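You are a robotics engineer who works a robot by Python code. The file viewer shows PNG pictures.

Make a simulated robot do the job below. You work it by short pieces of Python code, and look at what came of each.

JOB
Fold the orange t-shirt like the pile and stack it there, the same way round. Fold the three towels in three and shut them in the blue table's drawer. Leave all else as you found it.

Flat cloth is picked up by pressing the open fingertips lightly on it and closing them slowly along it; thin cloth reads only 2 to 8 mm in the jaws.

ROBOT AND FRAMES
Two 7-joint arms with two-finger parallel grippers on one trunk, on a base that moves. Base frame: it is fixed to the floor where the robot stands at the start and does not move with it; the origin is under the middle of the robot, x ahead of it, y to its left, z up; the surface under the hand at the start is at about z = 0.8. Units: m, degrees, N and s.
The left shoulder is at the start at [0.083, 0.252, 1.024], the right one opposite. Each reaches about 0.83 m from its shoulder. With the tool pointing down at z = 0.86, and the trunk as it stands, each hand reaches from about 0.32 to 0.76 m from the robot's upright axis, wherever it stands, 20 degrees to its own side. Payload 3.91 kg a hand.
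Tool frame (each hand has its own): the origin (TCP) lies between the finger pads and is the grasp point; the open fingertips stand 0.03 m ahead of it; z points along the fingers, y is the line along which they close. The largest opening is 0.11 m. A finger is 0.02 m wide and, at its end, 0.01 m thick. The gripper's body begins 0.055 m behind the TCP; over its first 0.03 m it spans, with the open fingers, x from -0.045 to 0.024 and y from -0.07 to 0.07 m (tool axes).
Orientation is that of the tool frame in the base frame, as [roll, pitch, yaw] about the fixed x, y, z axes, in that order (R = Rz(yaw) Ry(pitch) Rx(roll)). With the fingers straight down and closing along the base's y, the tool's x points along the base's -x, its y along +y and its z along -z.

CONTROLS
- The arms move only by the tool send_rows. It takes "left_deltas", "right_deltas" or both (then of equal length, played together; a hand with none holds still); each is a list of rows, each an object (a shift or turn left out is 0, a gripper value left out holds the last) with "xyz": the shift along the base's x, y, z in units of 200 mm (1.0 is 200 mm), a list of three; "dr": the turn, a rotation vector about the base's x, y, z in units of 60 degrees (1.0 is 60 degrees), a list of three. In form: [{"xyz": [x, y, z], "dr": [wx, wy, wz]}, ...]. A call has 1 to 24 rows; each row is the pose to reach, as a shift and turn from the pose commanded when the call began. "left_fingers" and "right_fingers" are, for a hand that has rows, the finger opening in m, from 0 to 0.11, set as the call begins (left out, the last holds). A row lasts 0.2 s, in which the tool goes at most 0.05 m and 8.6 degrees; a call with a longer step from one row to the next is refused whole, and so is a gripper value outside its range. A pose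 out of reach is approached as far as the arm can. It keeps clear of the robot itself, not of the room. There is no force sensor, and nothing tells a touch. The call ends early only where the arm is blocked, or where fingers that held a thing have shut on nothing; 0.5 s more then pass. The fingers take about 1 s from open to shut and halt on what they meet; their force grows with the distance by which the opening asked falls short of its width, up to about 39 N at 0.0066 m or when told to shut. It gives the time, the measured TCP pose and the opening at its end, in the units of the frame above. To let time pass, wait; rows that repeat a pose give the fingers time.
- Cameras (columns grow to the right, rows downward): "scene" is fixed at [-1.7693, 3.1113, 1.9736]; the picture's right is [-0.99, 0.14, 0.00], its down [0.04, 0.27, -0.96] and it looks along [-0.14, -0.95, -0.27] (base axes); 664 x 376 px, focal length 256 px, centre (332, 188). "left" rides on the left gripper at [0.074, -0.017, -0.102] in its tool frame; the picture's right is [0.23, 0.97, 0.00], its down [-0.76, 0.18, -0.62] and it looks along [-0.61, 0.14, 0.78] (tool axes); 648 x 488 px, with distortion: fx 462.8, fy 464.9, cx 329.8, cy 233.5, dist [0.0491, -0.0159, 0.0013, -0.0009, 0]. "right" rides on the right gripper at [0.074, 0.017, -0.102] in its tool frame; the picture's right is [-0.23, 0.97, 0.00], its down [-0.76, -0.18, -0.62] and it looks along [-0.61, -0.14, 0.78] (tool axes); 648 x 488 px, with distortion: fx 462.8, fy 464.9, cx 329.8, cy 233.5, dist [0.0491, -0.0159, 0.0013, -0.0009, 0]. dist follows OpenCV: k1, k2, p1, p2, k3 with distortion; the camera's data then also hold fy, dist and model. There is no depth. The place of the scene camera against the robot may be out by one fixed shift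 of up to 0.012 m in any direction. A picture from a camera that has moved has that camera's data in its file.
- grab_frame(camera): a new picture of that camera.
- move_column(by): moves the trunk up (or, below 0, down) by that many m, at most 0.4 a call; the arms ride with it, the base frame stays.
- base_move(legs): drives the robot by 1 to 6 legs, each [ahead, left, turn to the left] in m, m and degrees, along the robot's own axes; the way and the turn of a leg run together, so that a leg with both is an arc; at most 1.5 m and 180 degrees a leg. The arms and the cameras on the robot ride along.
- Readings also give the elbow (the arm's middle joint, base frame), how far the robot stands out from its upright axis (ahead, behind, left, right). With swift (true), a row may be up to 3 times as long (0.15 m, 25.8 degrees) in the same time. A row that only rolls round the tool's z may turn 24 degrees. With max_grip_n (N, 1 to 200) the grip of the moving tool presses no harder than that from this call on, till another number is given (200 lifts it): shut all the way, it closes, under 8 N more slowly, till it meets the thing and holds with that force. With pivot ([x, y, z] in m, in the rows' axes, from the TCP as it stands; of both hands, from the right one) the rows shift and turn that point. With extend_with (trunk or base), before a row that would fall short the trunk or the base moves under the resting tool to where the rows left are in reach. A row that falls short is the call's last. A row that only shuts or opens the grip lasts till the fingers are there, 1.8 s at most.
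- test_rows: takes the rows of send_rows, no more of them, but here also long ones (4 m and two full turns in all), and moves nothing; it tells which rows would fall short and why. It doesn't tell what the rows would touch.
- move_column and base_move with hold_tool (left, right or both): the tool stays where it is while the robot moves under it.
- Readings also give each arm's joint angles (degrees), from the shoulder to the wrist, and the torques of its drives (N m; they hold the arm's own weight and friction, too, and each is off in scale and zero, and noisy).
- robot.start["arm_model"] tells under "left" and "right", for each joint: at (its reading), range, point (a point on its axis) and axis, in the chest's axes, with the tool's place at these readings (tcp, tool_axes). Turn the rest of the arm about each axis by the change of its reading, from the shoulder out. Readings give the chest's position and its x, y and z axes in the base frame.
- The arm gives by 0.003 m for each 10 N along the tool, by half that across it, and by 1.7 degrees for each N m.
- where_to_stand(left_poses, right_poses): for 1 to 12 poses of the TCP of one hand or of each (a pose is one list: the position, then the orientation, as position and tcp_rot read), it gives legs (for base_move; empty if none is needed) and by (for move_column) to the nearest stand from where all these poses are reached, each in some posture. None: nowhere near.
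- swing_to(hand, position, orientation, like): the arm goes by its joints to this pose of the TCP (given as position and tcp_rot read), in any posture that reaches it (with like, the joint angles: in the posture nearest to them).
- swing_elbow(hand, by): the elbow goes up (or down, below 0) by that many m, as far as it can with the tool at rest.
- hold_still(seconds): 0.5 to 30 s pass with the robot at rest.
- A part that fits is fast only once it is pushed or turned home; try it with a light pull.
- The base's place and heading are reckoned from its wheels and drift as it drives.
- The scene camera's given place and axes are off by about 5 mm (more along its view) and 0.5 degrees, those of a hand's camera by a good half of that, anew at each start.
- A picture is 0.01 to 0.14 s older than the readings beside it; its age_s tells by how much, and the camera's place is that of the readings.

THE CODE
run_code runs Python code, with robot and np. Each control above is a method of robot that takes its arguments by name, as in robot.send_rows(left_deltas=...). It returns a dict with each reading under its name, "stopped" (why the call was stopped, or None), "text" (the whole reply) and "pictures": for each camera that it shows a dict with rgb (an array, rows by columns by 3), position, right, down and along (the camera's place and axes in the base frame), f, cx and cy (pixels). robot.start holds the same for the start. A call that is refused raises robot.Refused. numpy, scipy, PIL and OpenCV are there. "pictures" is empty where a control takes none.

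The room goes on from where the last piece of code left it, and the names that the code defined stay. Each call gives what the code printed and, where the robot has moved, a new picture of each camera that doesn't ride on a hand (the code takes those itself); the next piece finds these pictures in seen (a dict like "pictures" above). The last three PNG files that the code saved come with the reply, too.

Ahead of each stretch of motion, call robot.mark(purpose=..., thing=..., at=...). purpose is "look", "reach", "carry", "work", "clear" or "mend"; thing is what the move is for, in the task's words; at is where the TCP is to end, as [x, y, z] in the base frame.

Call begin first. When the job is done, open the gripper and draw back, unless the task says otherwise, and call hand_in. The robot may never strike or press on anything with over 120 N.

Request:
begin()

```text
The code runs in /workdir/runs/start0.
time: 0.0
left_position: [0.5386, 0.1929, 0.9455]
left_tcp_rot: [180.0, -0.4, 179.9]
left_grip_width: 0.1099
left_joint angles: [138.0, 38.4, -89.8, 95.8, 101.8, -97.6, 58.1]
left_joint torques: [15.74, 0.45, 8.51, -0.97, 0.13, -0.13, -0.13]
left_elbow: [0.3549, 0.4351, 1.0901]
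right_position: [0.5459, -0.2893, 0.9803]
right_tcp_rot: [-179.6, -0.1, 180.0]
right_grip_width: 0.1099
right_joint angles: [148.4, 47.9, -99.2, 92.4, 106.1, -98.3, 44.3]
right_joint torques: [17.07, -3.67, 9.45, -2.39, -0.17, -0.07, -0.2]
right_elbow: [0.3091, -0.4791, 1.119]
trunk travel left (down, up): [-0.284, 0.23]
robot x, y, heading: [0.0006, 0.0045, 0.2]
stands out: [0.6, 0.32, 0.5, 0.55]
chest position: [0.0667, 0.0001, 1.0356]
chest axes: [[0.8249, 0.0, -0.5653], [0.0, 1.0, 0.0], [0.5653, 0.0, 0.8249]]
at 0 s; pictures: scene
```

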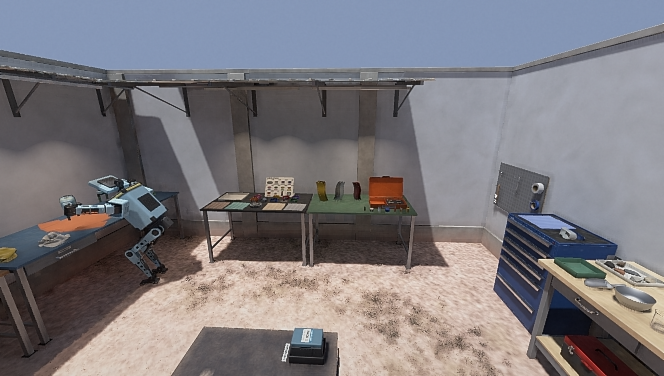

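```python
from PIL import Image
import cv2, json
print({k:(v if k not in('pictures',) else '...') for k,v in robot.start.items()})
def save(p,name,scale=1):
    im=Image.fromarray(p['rgb'])
    if scale!=1: im=im.resize((int(im.width*scale),int(im.height*scale)),Image.LANCZOS)
    im.save(name)
fr={}
for c in ['scene','left','right']:
    r=robot.grab_frame(camera=c)
    fr[c]=r['pictures'][c]
    print(c,{k:v for k,v in fr[c].items() if k!='rgb'})
im=Image.fromarray(fr['scene']['rgb']).crop((0,150,220,376)).resize((1100,1130),Image.LANCZOS); im.save('s.png')
save(fr['left'],'l.png',1.5); save(fr['right'],'r.png',1.5)
```

```text
{'stopped': None, 'text': 'time: 0.0\nleft_position: [0.5386, 0.1929, 0.9455]\nleft_tcp_rot: [180.0, -0.4, 179.9]\nleft_grip_width: 0.1099\nleft_joint angles: [138.0, 38.4, -89.8, 95.8, 101.8, -97.6, 58.1]\nleft_joint torques: [15.74, 0.45, 8.51, -0.97, 0.13, -0.13, -0.13]\nleft_elbow: [0.3549, 0.4351, 1.0901]\nright_position: [0.5459, -0.2893, 0.9803]\nright_tcp_rot: [-179.6, -0.1, 180.0]\nright_grip_width: 0.1099\nright_joint angles: [148.4, 47.9, -99.2, 92.4, 106.1, -98.3, 44.3]\nright_joint torques: [17.07, -3.67, 9.45, -2.39, -0.17, -0.07, -0.2]\nright_elbow: [0.3091, -0.4791, 1.119]\ntrunk travel left (down, up): [-0.284, 0.23]\nrobot x, y, heading: [0.0006, 0.0045, 0.2]\nstands out: [0.6, 0.32, 0.5, 0.55]\nchest position: [0.0667, 0.0001, 1.0356]\nchest axes: [[0.8249, 0.0, -0.5653], [0.0, 1.0, 0.0], [0.5653, 0.0, 0.8249]]', 'time': 0.0, 'left_position': [0.5386, 0.1929, 0.9455], 'left_tcp_rot': [180.0, -0.4, 179.9], 'left_grip_width': 0.1099, 'left_joint angles': [138.0, 38.4, -89.8, 95.8, 101.8, -97.6, 58.1], 'left_joint torques': [15.74, 0.45, 8.51, -0.97, 0.13, -0.13, -0.13], 'left_elbow': [0.3549, 0.4351, 1.0901], 'right_position':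 [0.5459, -0.2893, 0.9803], 'right_tcp_rot': [-179.6, -0.1, 180.0], 'right_grip_width': 0.1099, 'right_joint angles': [148.4, 47.9, -99.2, 92.4, 106.1, -98.3, 44.3], 'right_joint torques': [17.07, -3.67, 9.45, -2.39, -0.17, -0.07, -0.2], 'right_elbow': [0.3091, -0.4791, 1.119], 'trunk travel left (down, up)': [-0.284, 0.23], 'robot x, y, heading': [0.0006, 0.0045, 0.2], 'stands out': [0.6, 0.32, 0.5, 0.55], 'chest position': [0.0667, 0.0001, 1.0356], 'chest axes': [[0.8249, 0.0, -0.5653], [0.0, 1.0, 0.0], [0.5653, 0.0, 0.8249]], 'pictures': '...', 'arm_model': {'left': {'at': [137.98, 38.44, -89.84, 95.85, 101.84, -97.64, 58.13], 'range': [[-66.0, 170.0], [-23.0, 147.0], [-147.0, 147.0], [2.0, 144.0], [-164.0, 164.0], [-115.0, 115.0], [-172.0, 172.0]], 'point': [[0.02, 0.182, 0.0], [0.02, 0.252, 0.0], [0.0724, 0.3141, 0.0581], [0.2069, 0.4354, 0.2076], [0.2591, 0.3687, 0.2659], [0.3339, 0.1927, 0.3499], [0.3647, 0.1927, 0.3043]], 'axis': [[0.0, -1.0, 0.0], [-0.7429, 0.0, 0.6694], [-0.5243, -0.6216, -0.5819], [0.7441, -0.0022, -0.6681], [-0.3584, 0.8426, -0.402], [-0.7045, -0.5267, -0.4757], [-0.5594, -0.0004, 0.8289]], 'slides': [False, False, False, False, False, False, False], 'tcp': [0.4402, 0.1928, 0.1924], 'tool_axes': [[-0.8289, 0.0015, -0.5594], [0.0011, 1.0, 0.0011], [0.5594, 0.0004, -0.8289]]}, 'right': {'at': [148.37, 47.91, -99.25, 92.37, 106.08, -98.3, 44.27], 'range': [[-66.0, 170.0], [-23.0, 147.0], [-147.0, 147.0], [2.0, 144.0], [-164.0, 164.0], [-115.0, 115.0], [-172.0, 172.0]], 'point': [[0.02, -0.182, 0.0], [0.02, -0.252, 0.0], [0.0551, -0.3261, 0.057], [0.1526, -0.4791, 0.2061], [0.2135, -0.4326, 0.2745], [0.3192, -0.2881, 0.3822], [0.3503, -0.2884, 0.3368]], 'axis': [[0.0, -1.0, 0.0], [0.8515, 0.0, -0.5244], [0.3515, -0.7421, 0.5707], [-0.7779, 0.1077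, 0.6191], [0.506, 0.6917, 0.5153], [0.5736, -0.716, 0.3978], [0.5644, -0.0065, -0.8255]], 'slides': [False, False, False, False, False, False, False], 'tcp': [0.4264, -0.2893, 0.2254], 'tool_axes': [[-0.8255, -0.0001, -0.5644], [0.0036, 1.0, -0.0054], [0.5644, -0.0065, -0.8255]]}}}
scene {'position': array([-1.7693,  3.1113,  1.9736]), 'right': array([-0.9901,  0.1405,  0.    ]), 'down': array([ 0.0382,  0.2695, -0.9622]), 'along': array([-0.1352, -0.9527, -0.2722]), 'f': 255.9, 'cx': 332.0, 'cy': 188.0, 'age_s': 0.026}
left {'position': array([0.4657, 0.1763, 1.0494]), 'right': array([-0.2262,  0.9741,  0.0011]), 'down': array([0.7656, 0.1771, 0.6186]), 'along': array([ 0.6024,  0.1408, -0.7857]), 'f': 462.8, 'cx': 329.8, 'cy': 233.5, 'fy': 464.9, 'dist': array([ 0.0491, -0.0159,  0.0013, -0.0009,  0.    ]), 'model': 'radial', 'age_s': 0.055}
right {'position': array([ 0.4714, -0.2722,  1.0831]), 'right': array([ 0.2266,  0.9739, -0.0071]), 'down': array([ 0.7617, -0.1728,  0.6244]), 'along': array([ 0.607 , -0.1469, -0.7811]), 'f': 462.8, 'cx': 329.8, 'cy': 233.5, 'fy': 464.9, 'dist': array([ 0.0491, -0.0159,  0.0013, -0.0009,  0.    ]), 'model': 'radial', 'age_s': 0.028}
at 0 s; pictures: s.png, l.png, r.png
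```

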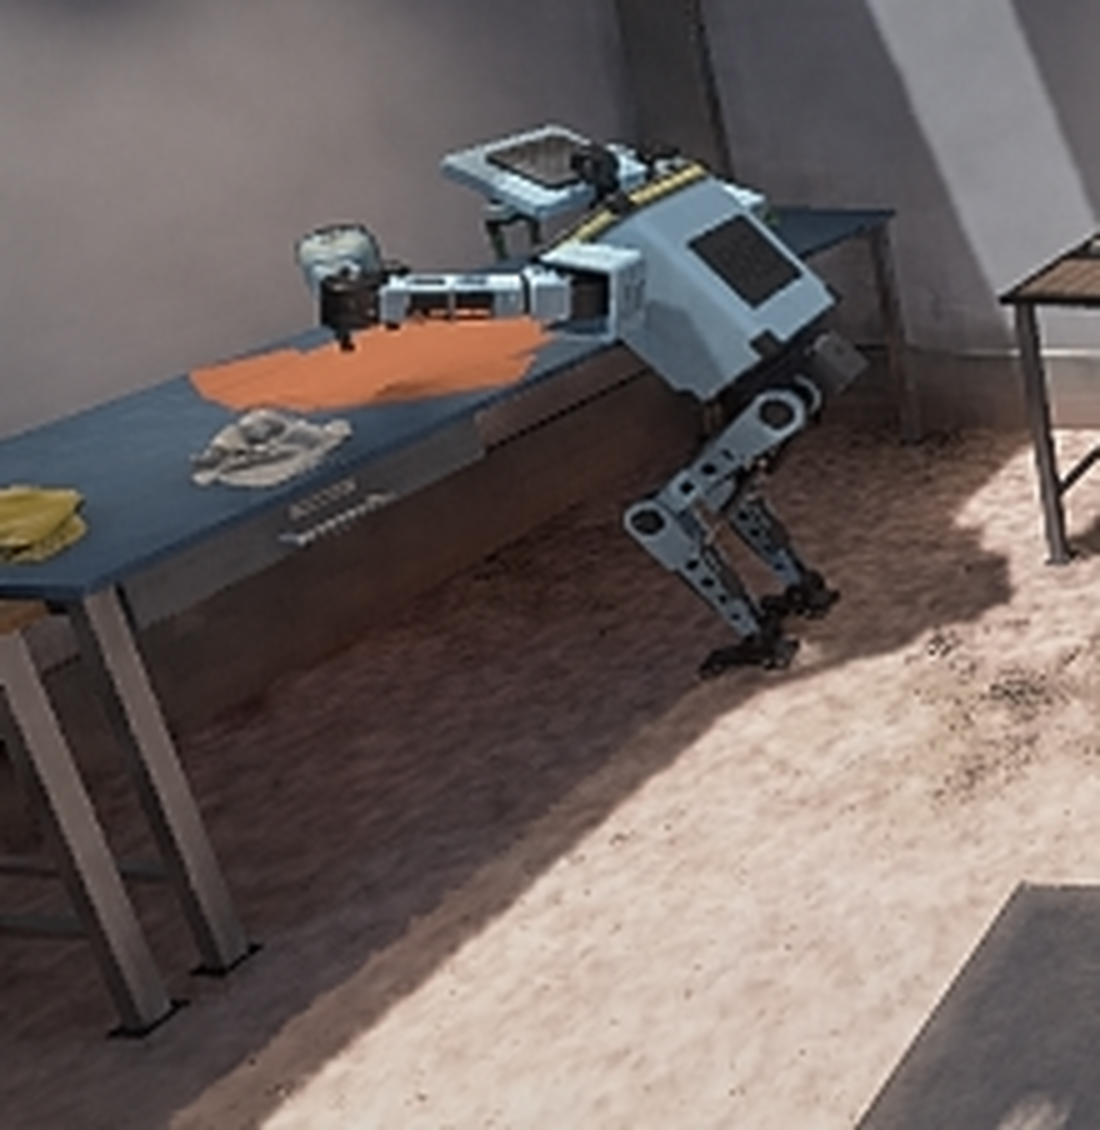

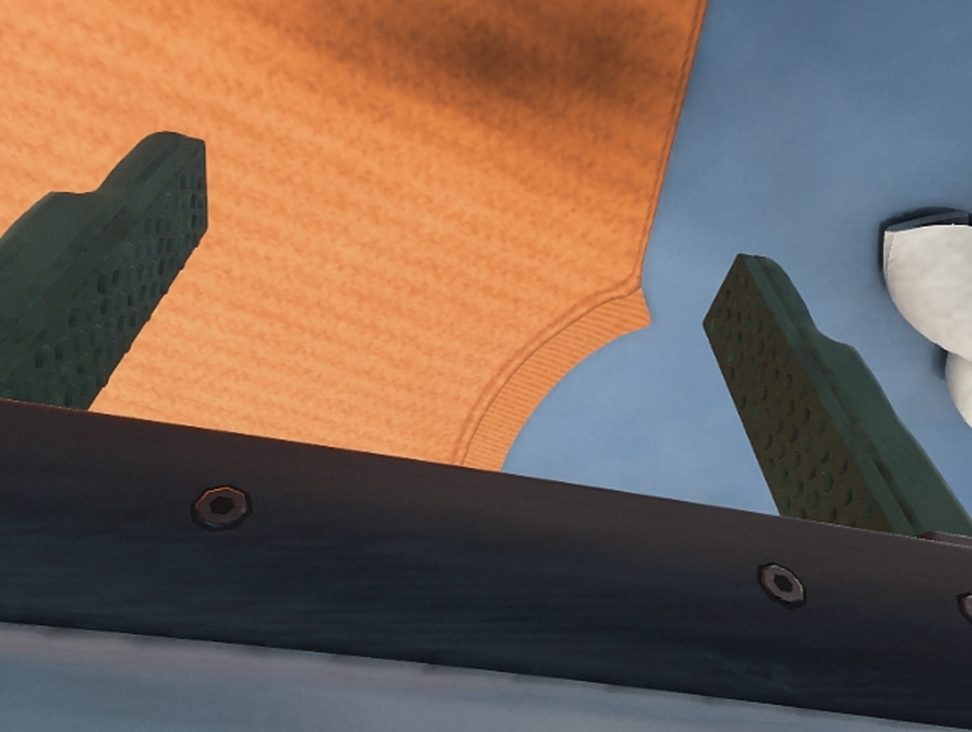

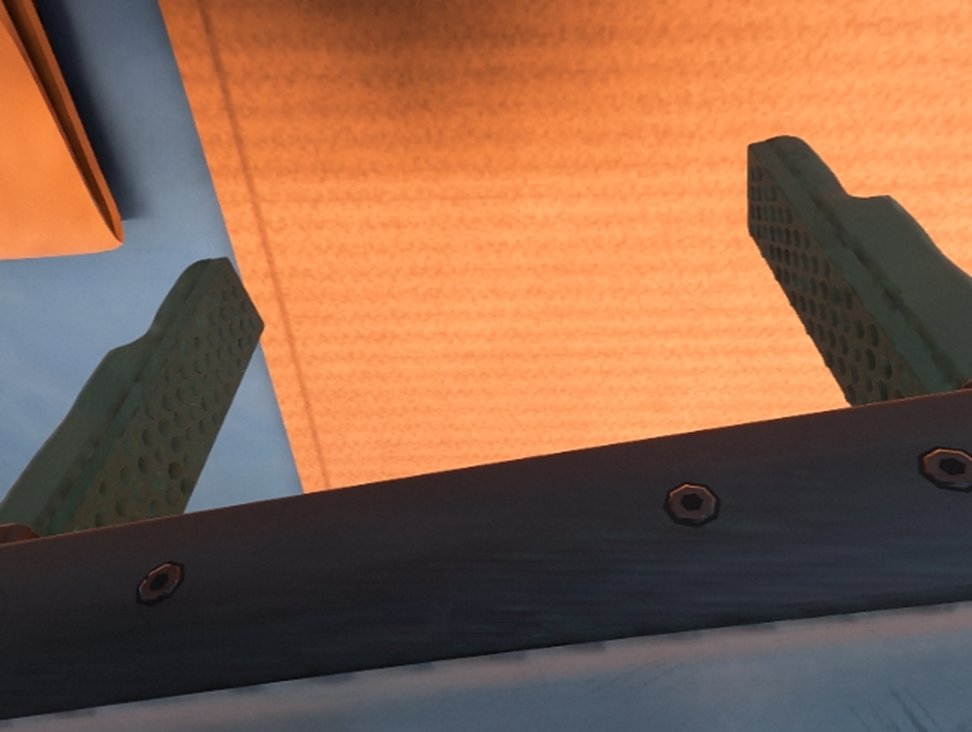

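```python
from scipy.spatial.transform import Rotation as Rot
from PIL import ImageDraw
def proj(p,P):
    P=np.asarray(P,float); d=P-p['position']
    X=d@p['right'];Y=d@p['down'];Z=d@p['along']
    x=X/Z;y=Y/Z
    if 'dist' in p:
        k1,k2,p1,p2,k3=p['dist']; r2=x*x+y*y
        r2c=np.minimum(r2,1.5)
        rad=1+k1*r2c+k2*r2c**2+k3*r2c**3
        x,y=x*rad+2*p1*x*y+p2*(r2+2*x*x), y*rad+p1*(r2+2*y*y)+2*p2*x*y
    u=p['f']*x+p['cx']; v=p.get('fy',p['f'])*y+p['cy']
    return np.stack([np.where(Z>0.01,u,-1e4),np.where(Z>0.01,v,-1e4)],-1)
def ray(p,u,v):
    if 'dist' in p:
        K=np.array([[p['f'],0,p['cx']],[0,p['fy'],p['cy']],[0,0,1]])
        x,y=cv2.undistortPoints(np.array([[[u,v]]],float),K,np.array(p['dist']))[0,0]
    else:
        x=(u-p['cx'])/p['f'];y=(v-p['cy'])/p['f']
    d=x*p['right']+y*p['down']+p['along']; return d/np.linalg.norm(d)
def onz(p,u,v,z=0.8):
    d=ray(p,u,v); return p['position']+d*(z-p['position'][2])/d[2]
def tri(obs):
    A=np.zeros((3,3));b=np.zeros(3)
    for p,u,v in obs:
        d=ray(p,u,v);M=np.eye(3)-np.outer(d,d);A+=M;b+=M@p['position']
    X=np.linalg.solve(A,b)
    return X,[np.round(proj(p,X)-[u,v],1) for p,u,v in obs]
def handmask(p,cam):
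    return None
def ortho(ps,x0,x1,y0,y1,z=0.8,ppm=1000,grid=0.1,name=None,masks=None):
    # up = +x, left = +y
    xs=np.arange(x1,x0,-1/ppm); ys=np.arange(y1,y0,-1/ppm)
    Yg,Xg=np.meshgrid(ys,xs); P=np.stack([Xg,Yg,np.full_like(Xg,z)],-1)
    out=np.zeros(Xg.shape+(3,),np.uint8)
    for i,p in enumerate(ps):
        uv=proj(p,P).astype(np.float32)
        im=cv2.remap(p['rgb'],uv[...,0],uv[...,1],cv2.INTER_CUBIC)
        m=np.ones(p['rgb'].shape[:2],np.uint8) if masks is None or masks[i] is None else masks[i]
        ok=cv2.remap(m,uv[...,0],uv[...,1],cv2.INTER_NEAREST)>0
        out[ok]=im[ok]
    im=Image.fromarray(out); d=ImageDraw.Draw(im,'RGBA')
    if grid:
        for x in np.arange(np.ceil(x0/grid)*grid,x1,grid):
            d.line([(0,(x1-x)*ppm),(im.width,(x1-x)*ppm)],fill=(255,255,255,70)); d.text((2,(x1-x)*ppm),'%.2f'%x,fill=(0,255,0))
        for y in np.arange(np.ceil(y0/grid)*grid,y1,grid):
            d.line([((y1-y)*ppm,0),((y1-y)*ppm,im.height)],fill=(255,255,255,70)); d.text(((y1-y)*ppm+2,2),'%.2f'%y,fill=(0,255,0))
    if name: im.save(name)
    return im
ortho([fr['scene']],0,1.3,-2.0,1.8,ppm=400,grid=0.2,name='o.png')
ortho([fr['left'],fr['right']],0.3,1.0,-0.7,0.6,ppm=1000,name='o2.png')
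save(fr['scene'],'s.png',2.5)
```

```text
at 0 s; pictures: o.png, o2.png, s.png
```

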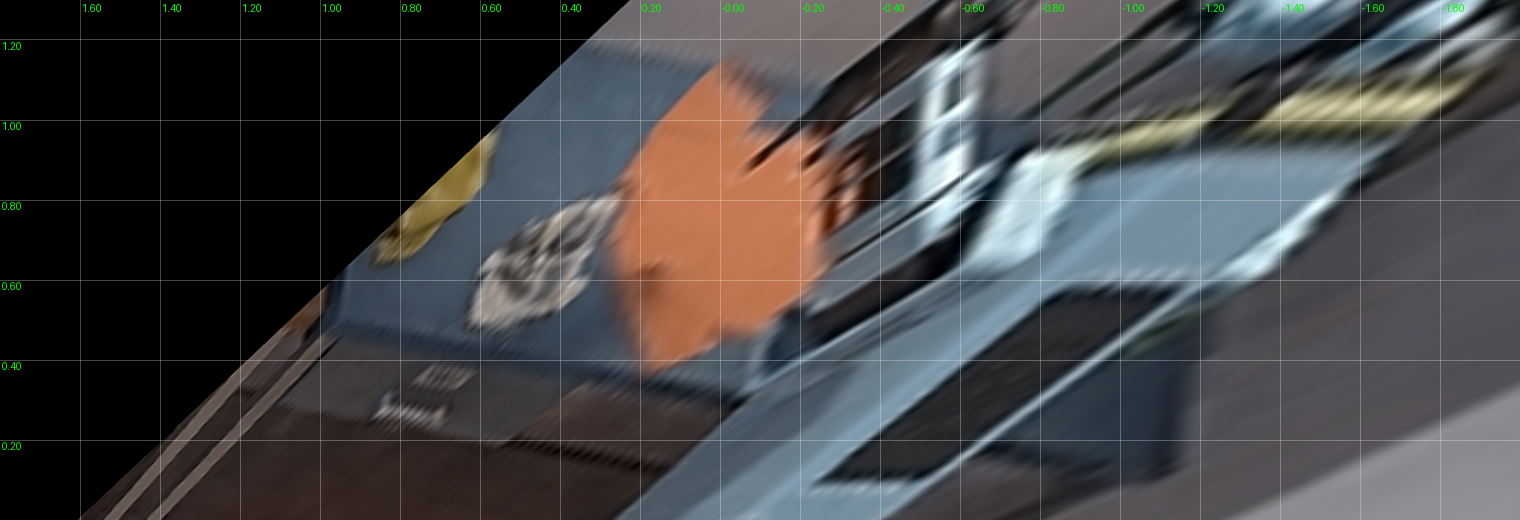

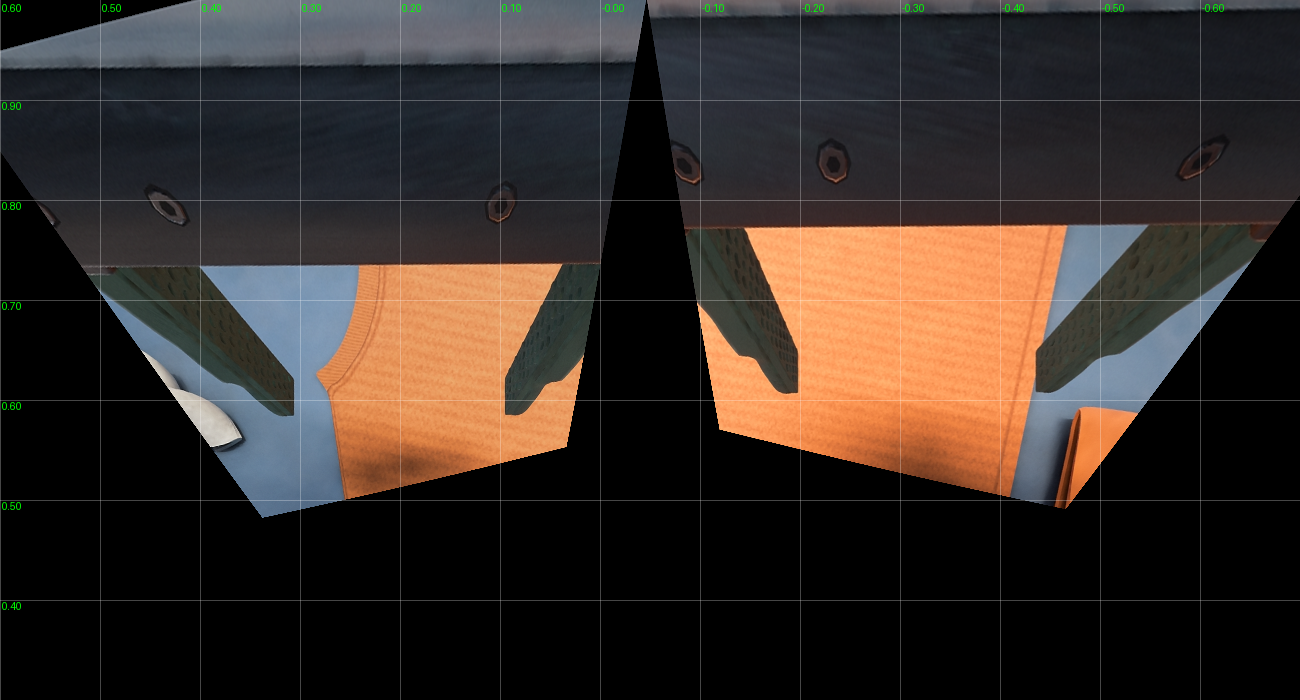

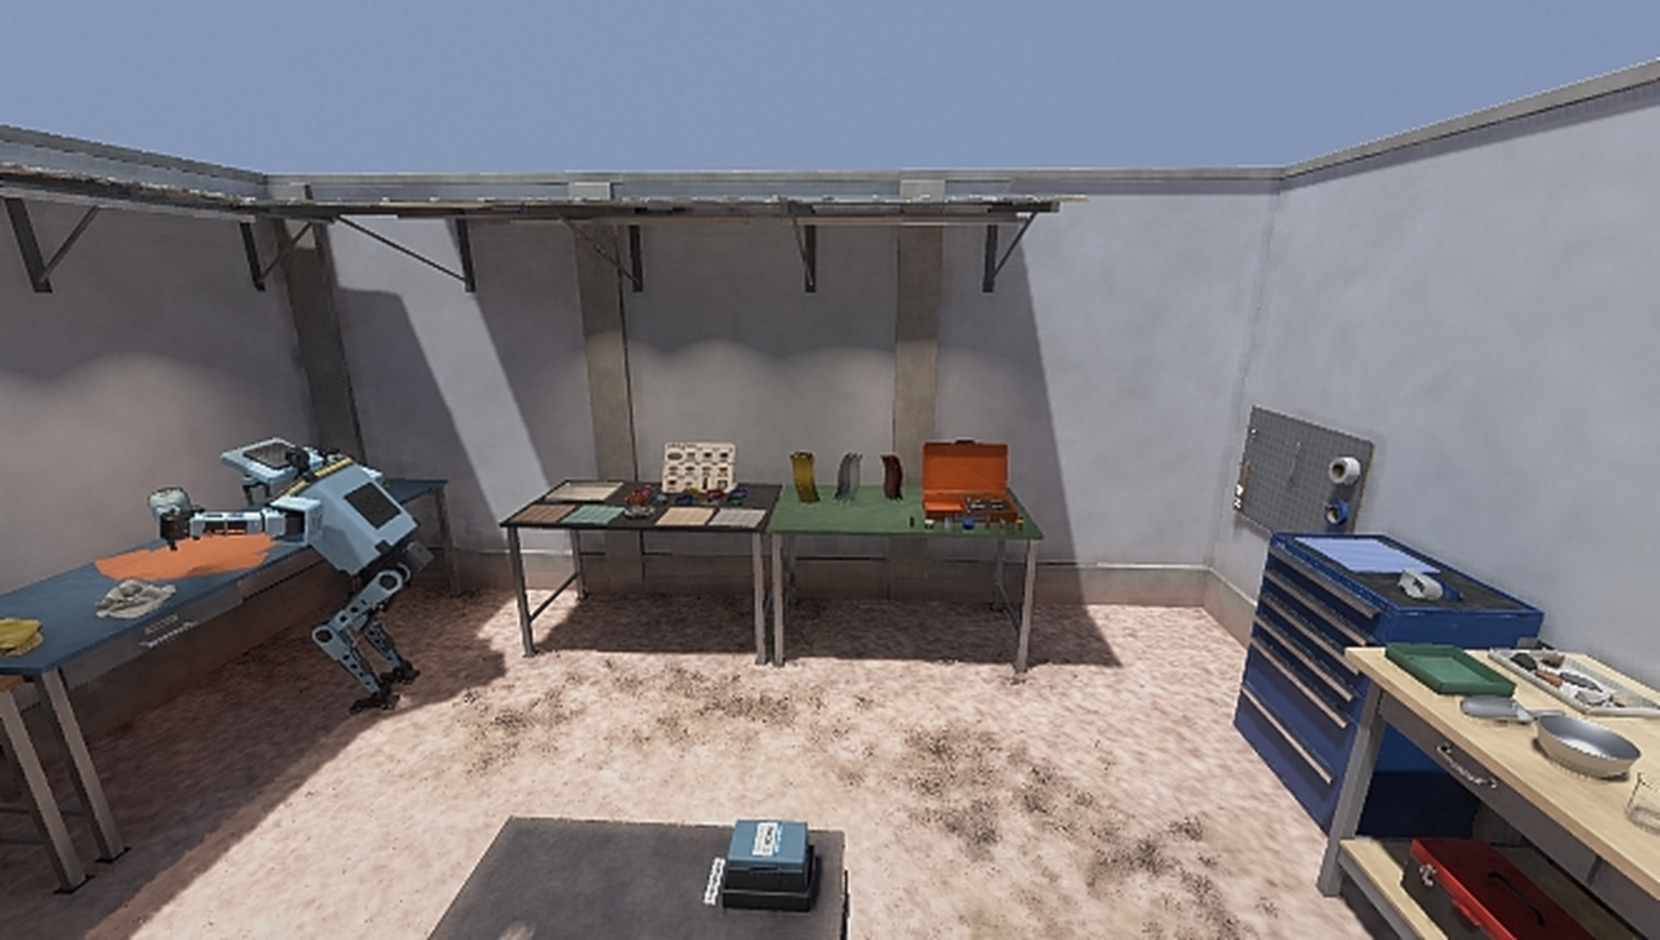

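```python
from scipy.spatial.transform import Slerp
from scipy.interpolate import PchipInterpolator
RD=np.diag([-1.,1,-1])
def ori(yaw=0,tilt=0,side=0):
    # tilt>0: fingers lean along the hand's heading (away from the camera side); side>0: fingers lean to the hand's left
    return Rot.from_matrix(Rot.from_euler('z',yaw,degrees=True).as_matrix()@Rot.from_euler('y',-tilt,degrees=True).as_matrix()@Rot.from_euler('x',side,degrees=True).as_matrix()@RD)
S={'last':robot.start}
def meas(h,r=None):
    r=r or S['last']; return np.array(r[h+'_position']),Rot.from_euler('xyz',r[h+'_tcp_rot'],degrees=True)
cmd={h:meas(h) for h in('left','right')}
def sync():
    for h in cmd: cmd[h]=meas(h)
def brief(r):
    s='t=%.1f stopped=%s'%(r['time'],r['stopped'])
    for h in('left','right'):
        s+='\n %s p=%s rot=%s w=%.4f q=%s'%(h,r[h+'_position'],r[h+'_tcp_rot'],r[h+'_grip_width'],r[h+'_joint angles'])
    s+='\n base=%s chest=%s trunk=%s'%(r['robot x, y, heading'],r['chest position'],r['trunk travel left (down, up)'])
    print(s)
def plan(paths,step=0.04,ang=7.5,ease=True,smooth=True,start=None):
    # paths: {hand:[(p,R),...]} same number of waypoints for each hand
    start=start or cmd
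    n=len(next(iter(paths.values())))
    W={}
    for h,w in paths.items():
        ps=[start[h][0]];Rs=[start[h][1]]
        for it in w:
            p,R=it if isinstance(it,tuple) else (it,None)
            ps.append(np.array(p,float) if p is not None else ps[-1]);Rs.append(R if R is not None else Rs[-1])
        W[h]=(np.array(ps),Rs)
    seg=np.array([max(max(np.linalg.norm(W[h][0][i+1]-W[h][0][i])/step,np.degrees((W[h][1][i+1]*W[h][1][i].inv()).magnitude())/ang,1e-3) for h in W) for i in range(n)])
    T=np.r_[0,np.cumsum(seg)]
    tt=np.linspace(0,T[-1],2001)
    D={}
    for h,(ps,Rs) in W.items():
        f=PchipInterpolator(T,ps) if (smooth and n>1) else (lambda t,ps=ps:np.stack([np.interp(t,T,ps[:,k]) for k in range(3)],-1))
        D[h]=(f(tt),Slerp(T,Rot.concatenate(Rs))(tt))
    c=np.max([np.maximum(np.linalg.norm(np.diff(P,axis=0),axis=1)/step,np.degrees((R[1:]*R[:-1].inv()).magnitude())/ang) for P,R in D.values()],axis=0)
    L=np.r_[0,np.cumsum(c+1e-9)]
    if ease and L[-1]>1.5:
        N=int(np.ceil(L[-1]+1)); w=np.ones(N); w[0]=w[-1]=0.5
    else:
        N=max(1,int(np.ceil(L[-1]-1e-4))); w=np.ones(N)
    s=np.cumsum(w)/w.sum()*L[-1]
    idx=np.clip(np.searchsorted(L,s),0,2000); idx[-1]=2000
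    return {h:[(D[h][0][i],D[h][1][int(i)]) for i in idx] for h in D}
def torows(seq,base):
    return [{'xyz':((p-base[0])/0.2).tolist(),'dr':(np.degrees((R*base[1].inv()).as_rotvec())/60).tolist()} for p,R in seq]
def play(seqs,lf=None,rf=None,quiet=False,**kw):
    N=len(next(iter(seqs.values()))); k=int(np.ceil(N/24)); per=int(np.ceil(N/k))
    for i in range(0,N,per):
        a={h+'_deltas':torows(s[i:i+per],cmd[h]) for h,s in seqs.items()}
        if i==0:
            if lf is not None:a['left_fingers']=lf
            if rf is not None:a['right_fingers']=rf
        r=robot.send_rows(**a,**kw); S['last']=r
        bad=False
        for h,s in seqs.items():
            cmd[h]=s[i:i+per][-1]
            e=np.linalg.norm(meas(h)[0]-cmd[h][0])
            if e>0.012: print('OFF',h,round(e,4)); bad=True
        if r['stopped'] or bad:
            print('STOP',r['text']); 
            if r['stopped']: sync()
            return False
    if not quiet: brief(r)
    return True
def go(left=None,right=None,lf=None,rf=None,step=0.04,ang=7.5,ease=True,smooth=True,quiet=False,**kw):
    paths={h:w for h,w in(('left',left),('right',right)) if w is not None}
    return play(plan(paths,step,ang,ease,smooth),lf,rf,quiet,**kw)
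def test(left=None,right=None):
    a={}
    for h,w in(('left',left),('right',right)):
        if w is not None:
            seq=[];R=cmd[h][1]
            for it in w:
                p,R2=it if isinstance(it,tuple) else (it,None)
                R=R2 if R2 is not None else R
                seq.append((np.array(p,float),R))
            a[h+'_deltas']=torows(seq,cmd[h])
    r=robot.test_rows(**a); print(r['text']); return r
def snap(c):
    return robot.grab_frame(camera=c)['pictures'][c]
def pose6(p,R): return list(map(float,p))+R.as_euler('xyz',degrees=True).tolist()
test(left=[([0.42,0.35,1.25],ori(0,-5))],right=[([0.36,-0.55,1.25],ori(-10,-10))])
test(left=[([0.42,0.35,1.3],ori(0,0))],right=[([0.30,-0.55,1.3],ori(-10,0))])
```

```text
left hand would fall short: row 1 (row 1: joint 1, 6 at its end (1 is at the shoulder); short by 0.129 m and 2.0 degrees; the last pose is in reach with the trunk moved by 0.05 m; with extend_with the robot looks for a place from which the rows are in reach)
right hand would fall short: row 1 (row 1: joint 1, 6 at its end (1 is at the shoulder); short by 0.244 m and 8.0 degrees; the last pose is in reach with the trunk moved by 0.05 m; with extend_with the robot looks for a place from which the rows are in reach)
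left hand would fall short: row 1 (row 1: joint 1, 6 at its end (1 is at the shoulder); short by 0.163 m and 0.0 degrees; the last pose is in reach with the trunk moved by 0.05 m; with extend_with the robot looks for a place from which the rows are in reach)
right hand would fall short: row 1 (row 1: joint 1, 6 at its end (1 is at the shoulder); short by 0.297 m and 6.0 degrees; the last pose is in reach with the trunk moved by 0.05 m; with extend_with the robot looks for a place from which the rows are in reach)
at 0 s; pictures: scene
```

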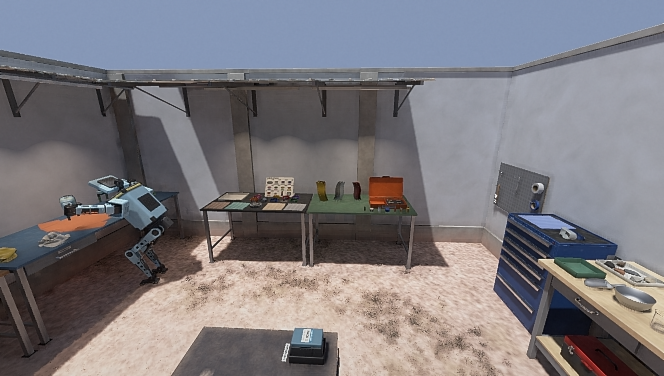

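```python
AM=robot.start['arm_model']
def fk_chest(h,q):
    m=AM[h]; R=np.eye(3); t=np.zeros(3); pts=[];axs=[]
    for i in range(7):
        a=np.array(m['axis'][i]);a=a/np.linalg.norm(a);p=np.array(m['point'][i])
        pts.append(R@p+t);axs.append(R@a)
        Ri=Rot.from_rotvec(a*np.radians(q[i]-m['at'][i])).as_matrix()
        t=t+R@(p-Ri@p);R=R@Ri
    return R@np.array(m['tcp'])+t,R@np.array(m['tool_axes']).T,np.array(pts),np.array(axs)
def chest(r=None):
    r=r or S['last']; return np.array(r['chest position']),np.array(r['chest axes']).T
def fk(h,q,ch=None):
    c,C=ch or chest(); p,R,pts,ax=fk_chest(h,q); return c+C@p,C@R,pts@C.T+c,ax@C.T
for h in('left','right'):
    p,R,pts,ax=fk(h,robot.start[h+'_joint angles']); print(p.round(4),R.round(3),pts.round(3))
from scipy.optimize import least_squares
def ik(h,p,R,q0=None,ch=None,margin=3):
    q0=np.array(q0 if q0 is not None else S['last'][h+'_joint angles'],float)
    lo,hi=np.array(AM[h]['range']).T; lo=lo+margin;hi=hi-margin
    Rm=R.as_matrix()
    def f(q):
        pp,RR,_,_=fk(h,q,ch)
        return np.r_[(pp-p)*1000,np.degrees(Rot.from_matrix(RR@Rm.T).as_rotvec())*3,(q-q0)*0.01]
    s=least_squares(f,np.clip(q0,lo+.1,hi-.1),bounds=(lo,hi),max_nfev=60)
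    e=s.fun; return s.x.round(1),round(np.linalg.norm(e[:3]),1),round(np.linalg.norm(e[3:6])/3,1)
print(robot.where_to_stand(left_poses=[pose6([0.42,0.35,1.25],ori(0,0))],right_poses=[pose6([0.34,-0.55,1.25],ori(-10,0))]))
for z in(1.05,1.1,1.15):
    r=test(left=[([0.44,0.35,z],ori(0,0))],right=[([0.36,-0.55,z],ori(-10,0))])
```

```text
[0.539  0.1926 0.9459] [[-1.     0.002 -0.005]
 [ 0.002  1.    -0.   ]
 [ 0.005 -0.001 -1.   ]] [[0.083 0.182 1.024]
 [0.083 0.252 1.024]
 [0.159 0.314 1.043]
 [0.355 0.435 1.09 ]
 [0.431 0.369 1.109]
 [0.54  0.193 1.136]
 [0.54  0.193 1.081]]
[ 0.5458 -0.2889  0.981 ] [[-1.    -0.    -0.   ]
 [-0.001  1.    -0.006]
 [ 0.    -0.006 -1.   ]] [[ 0.083 -0.182  1.024]
 [ 0.083 -0.252  1.024]
 [ 0.144 -0.326  1.052]
 [ 0.309 -0.479  1.12 ]
 [ 0.398 -0.432  1.142]
 [ 0.546 -0.288  1.171]
 [ 0.546 -0.288  1.116]]
{'stopped': None, 'text': 'legs: []\nby: 0.1', 'legs': [], 'by': 0.1, 'pictures': {}}
right hand would fall short: row 1 (row 1: joint 1, 6 at its end (1 is at the shoulder); short by 0.091 m and 2.0 degrees; another posture of the arm reaches the last pose; with extend_with the robot looks for a place from which the rows are in reach)
right hand would fall short: row 1 (row 1: joint 1, 6 at its end (1 is at the shoulder); short by 0.126 m and 4.0 degrees; another posture of the arm reaches the last pose; with extend_with the robot looks for a place from which the rows are in reach)
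left hand would fall short: row 1 (row 1: joint 1, 6 at its end (1 is at the shoulder); short by 0.028 m and 0.0 degrees; another posture of the arm reaches the last pose; with extend_with the robot looks for a place from which the rows are in reach)
right hand would fall short: row 1 (row 1: joint 1, 6 at its end (1 is at the shoulder); short by 0.16 m and 5.0 degrees; another posture of the arm reaches the last pose; with extend_with the robot looks for a place from which the rows are in reach)
at 0 s; pictures: scene
```

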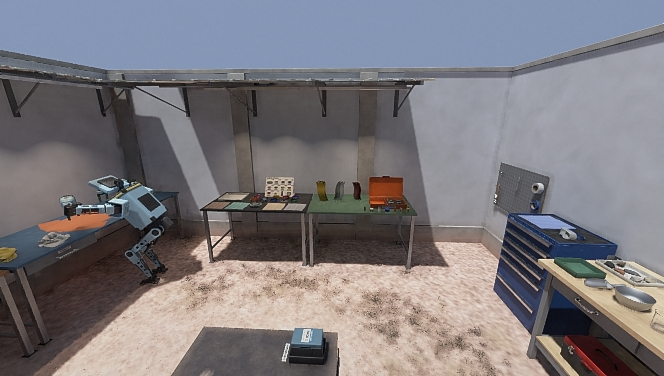

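```python
robot.mark(purpose='look',thing='the pile, the t-shirt and the towels',at=[0.54,0.19,1.15])
r=robot.move_column(by=0.2); S['last']=r; sync(); brief(r); print(r['chest axes'],r['stands out'])
A1={c:snap(c) for c in('left','right')}
save(A1['left'],'l.png',1.3); save(A1['right'],'r.png',1.3)
test(left=[([0.42,0.35,1.25],ori(0,-5))],right=[([0.36,-0.55,1.25],ori(-10,-10))])
test(left=[([0.45,0.5,1.25],ori(10,0))],right=[([0.30,-0.6,1.2],ori(-10,-10))])
```

```text
t=2.9 stopped=None
 left p=[0.5396, 0.1934, 1.1434] rot=[-179.8, -0.4, 179.9] w=0.1099 q=[99.1, 29.0, -63.4, 81.0, 81.7, -113.1, 49.2]
 right p=[0.5468, -0.2894, 1.1786] rot=[-179.4, -0.1, -180.0] w=0.1099 q=[103.9, 38.0, -64.2, 77.2, 83.2, -115.3, 37.6]
 base=[0.0007, 0.0045, 0.2] chest=[0.0088, 0.0001, 1.2363] trunk=[-0.484, 0.03]
[[0.9693, 0.0, -0.246], [0.0, 1.0, -0.0001], [0.246, 0.0001, 0.9693]] [0.6, 0.28, 0.47, 0.52]
right hand would fall short: row 1 (row 1: joint 1, 6 at its end (1 is at the shoulder); short by 0.012 m and 1.0 degrees; another posture of the arm reaches the last pose; with extend_with the robot looks for a place from which the rows are in reach)
right hand would fall short: row 1 (row 1: joint 1, 6 at its end (1 is at the shoulder); short by 0.069 m and 3.0 degrees; another posture of the arm reaches the last pose; with extend_with the robot looks for a place from which the rows are in reach)
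at 3 s; pictures: scene, l.png, r.png
```

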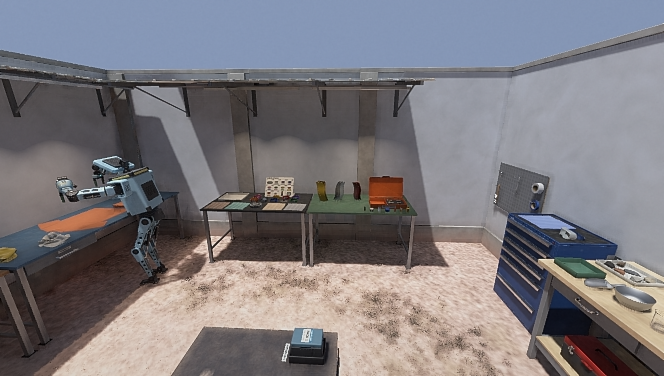

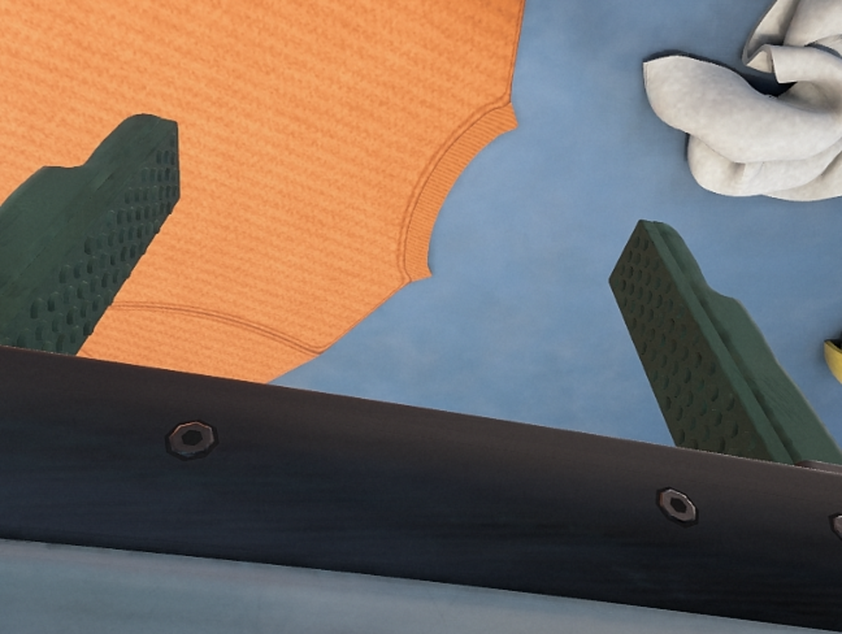

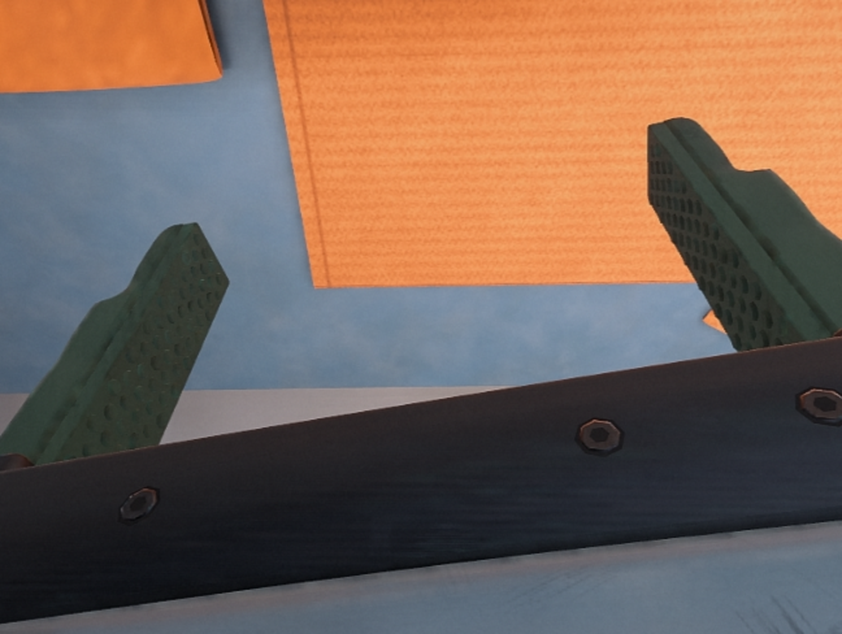

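```python
for yl in(-40,-60):
    test(left=[([0.48,0.36,1.25],ori(yl,0))])
for yr in(-60,-80):
    test(right=[([0.44,-0.36,1.27],ori(yr,0))])
# gripper mask for hand cameras (open fingers)
def mk(c):
    m=np.zeros((488,648),np.uint8)
    if c=='left': pts=[(0,0),(648,0),(648,358),(565,225),(512,170),(492,166),(466,216),(518,340),(62,270),(142,155),(140,90),(105,84),(62,125),(30,126),(0,152)]
    else: pts=[(648-x+10,y) for x,y in[(0,0),(660,0),(660,358),(565,225),(512,170),(492,166),(466,216),(518,340),(62,270),(142,155),(140,90),(105,84),(62,125),(30,126),(0,152)]]
    cv2.fillPoly(m,[np.array(pts,np.int32)],1); return cv2.erode(m,np.ones((9,9),np.uint8))
MK={c:mk(c) for c in('left','right')}
ortho([A1['left'],A1['right'],fr['left'],fr['right']],0.2,1.3,-0.9,0.7,ppm=800,name='o2.png',masks=[MK['left'],MK['right']]*2)
```

```text
every row is in reach
every row is in reach
every row is in reach
every row is in reach
at 3 s; pictures: scene, o2.png
```

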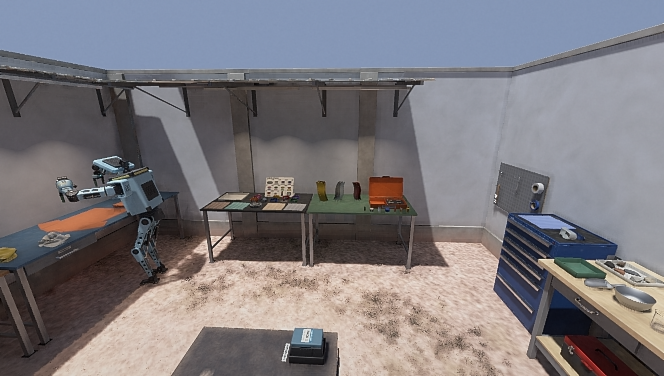

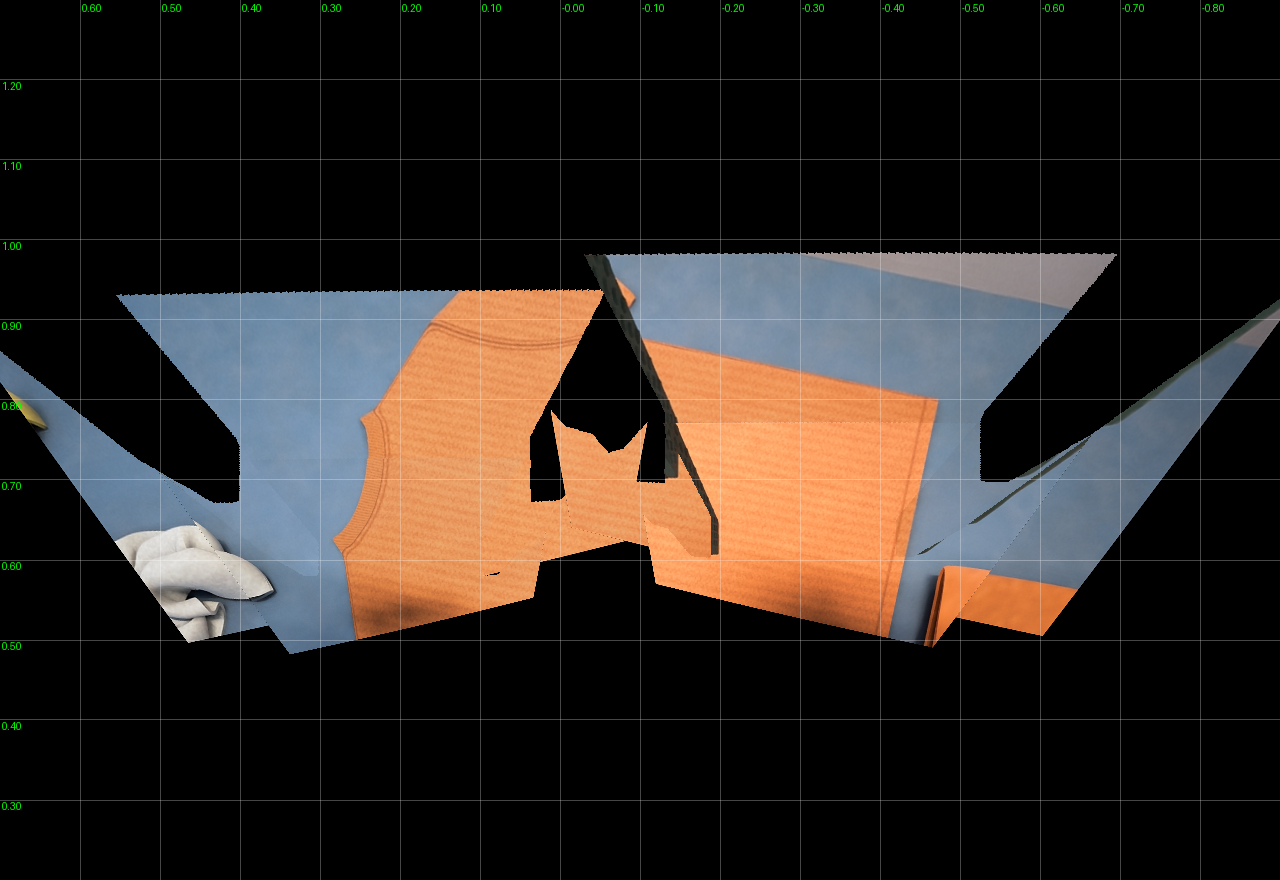

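```python
robot.mark(purpose='look',thing='the pile and the t-shirt',at=[0.44,-0.36,1.27])
go(left=[([0.48,0.33,1.27],ori(-70,0))],right=[([0.44,-0.36,1.27],ori(-85,0))])
A2={c:snap(c) for c in('left','right')}
save(A2['left'],'l.png',1.3); save(A2['right'],'r.png',1.5)
ortho([A1['left'],A1['right'],A2['left'],A2['right']],0.1,1.2,-1.1,0.6,ppm=800,name='o2.png',masks=[MK['left'],MK['right']]*2)
```

```text
t=6.0 stopped=None
 left p=[0.4795, 0.33, 1.2713] rot=[179.9, 0.2, 110.0] w=0.1099 q=[134.8, 49.2, -95.7, 85.0, 108.9, -108.9, -32.1]
 right p=[0.4386, -0.3596, 1.2706] rot=[179.7, 0.2, 95.1] w=0.1099 q=[129.5, 57.4, -84.8, 93.7, 106.3, -115.1, 125.4]
 base=[0.0007, 0.0045, 0.2] chest=[0.0082, 0.0, 1.2368] trunk=[-0.484, 0.03]
at 6 s; pictures: scene, l.png, r.png, o2.png
```

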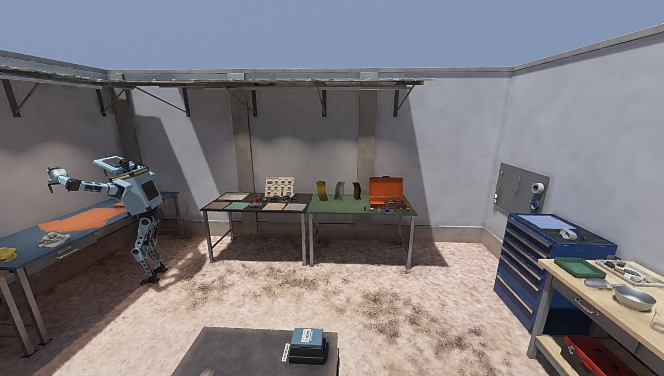

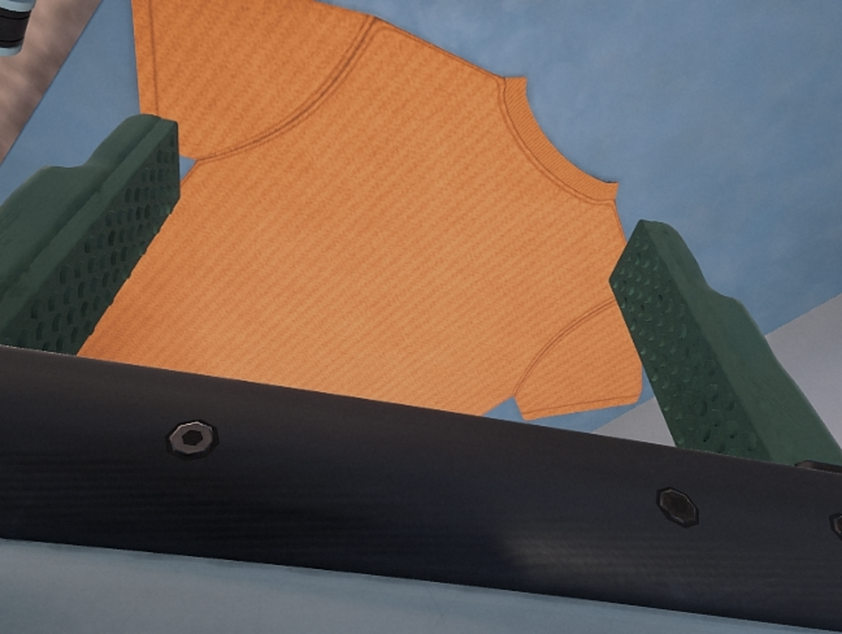

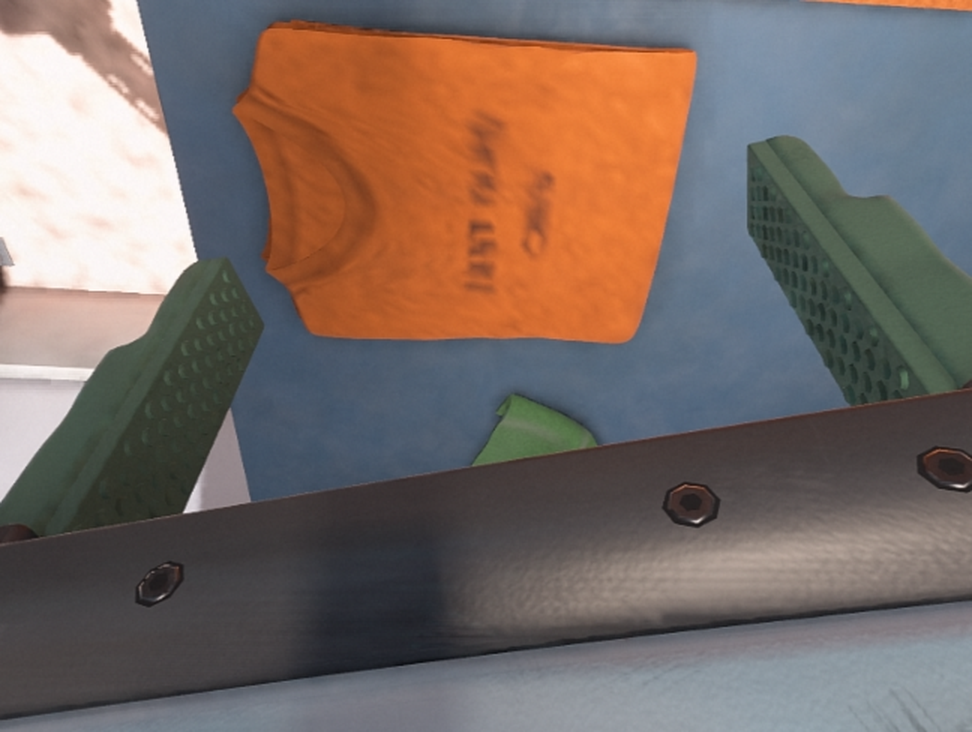

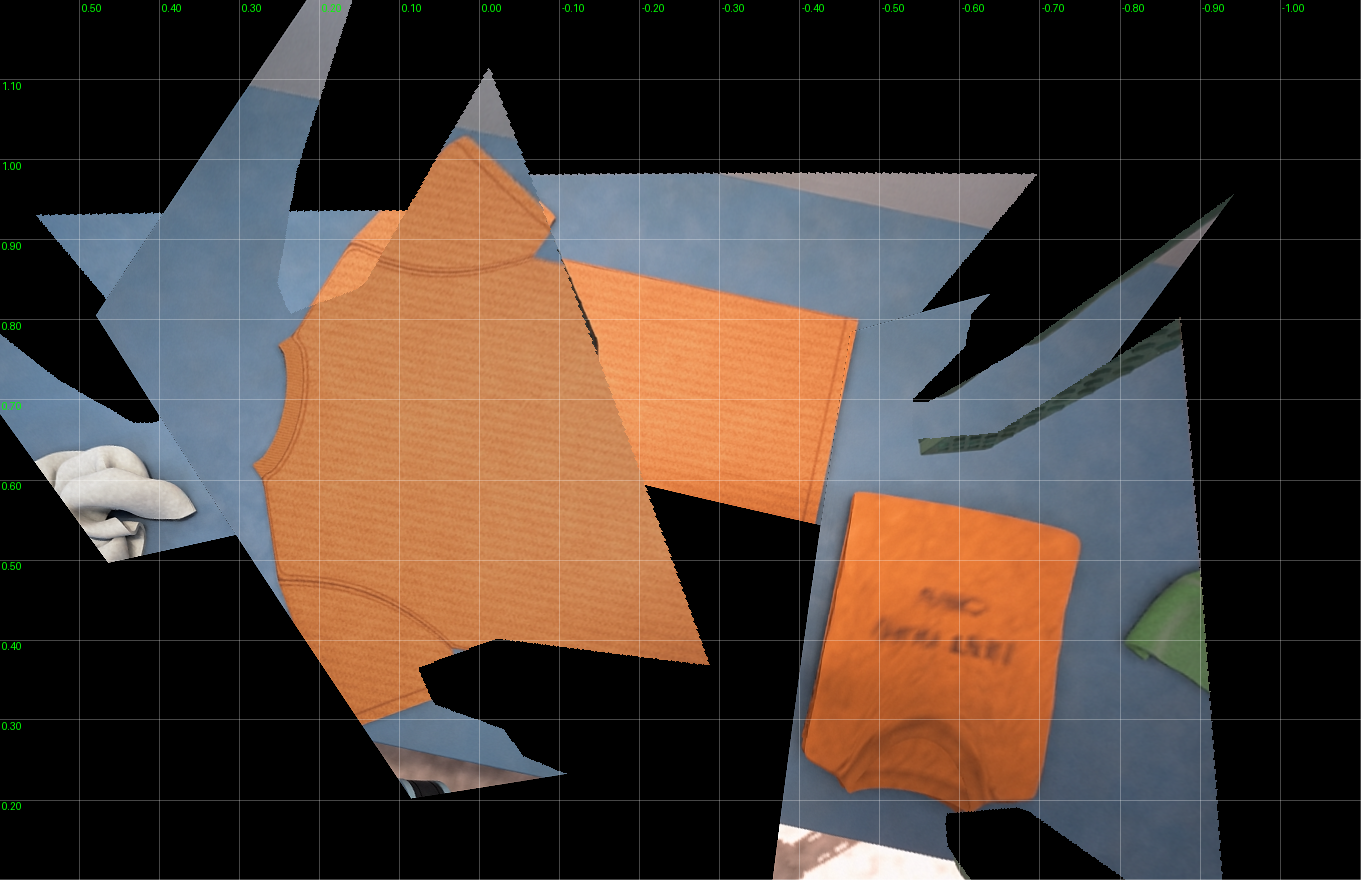

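```python
# collar near tip, far tip, hem far corner
print(tri([(fr['left'],651/1.5,322/1.5),(A1['left'],518/1.3,127/1.3),(A2['left'],526/1.3,77/1.3)]))
print(tri([(A1['left'],431/1.3,277/1.3),(A2['left'],619/1.3,184/1.3)]))
print(tri([(A1['left'],514/1.3,99/1.3),(fr['left'],640/1.5,287/1.5),(A2['left'],504/1.3,78/1.3)]))
# pile's far-left top corner
print(tri([(fr['right'],122/1.5,243/1.5),(A1['right'],222/1.3,78/1.3),(A2['right'],696/1.5,53/1.5)]))
def ony(p,u,v,y):
    d=ray(p,u,v); return p['position']+d*(y-p['position'][1])/d[1]
sc=fr['scene']
for nm,(u,v),y in[('knee',(625,520),0.15),('torso low front',(665,385),0.17),('torso',(615,340),0.18),('head',(440,165),0.1),('toe',(700,670),0.12),('hip',(780,410),0.15)]:
    print(nm,ony(sc,u/5,v/5+150,y).round(3))
s2=snap('scene')
Image.fromarray(s2['rgb']).crop((0,140,200,300)).resize((1200,960),Image.LANCZOS).save('s.png')
Image.fromarray(A2['right']['rgb']).crop((130,0,490,250)).resize((1260,875),Image.LANCZOS).save('r.png')
Image.fromarray(fr['right']['rgb']).crop((0,0,200,200)).resize((800,800),Image.LANCZOS).save('l.png')
```

```text
(array([0.6231703 , 0.28384357, 0.80190231]), [array([ 0.7, -1.8]), array([ 1.6, -2.6]), array([2. , 2.8])])
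(array([0.77435897, 0.25091754, 0.80118373]), [array([ 1.1, -2.4]), array([1.3, 1.9])])
(array([0.60467209, 0.27267783, 0.80459524]), [array([ 0.1, -1. ]), array([ 2.7, -2.8]), array([1.4, 2.2])])
(array([ 0.58258235, -0.46225651,  0.82224799]), [array([0.4, 0.2]), array([-1.3, -2.6]), array([ 2.1, -0.4])])
knee [0.238 0.15  0.428]
torso low front [0.076 0.17  0.767]
torso [0.149 0.18  0.884]
head [0.459 0.1   1.275]
toe [ 0.175  0.12  -0.005]
hip [-0.139  0.15   0.681]
at 6 s; pictures: s.png, r.png, l.png
```

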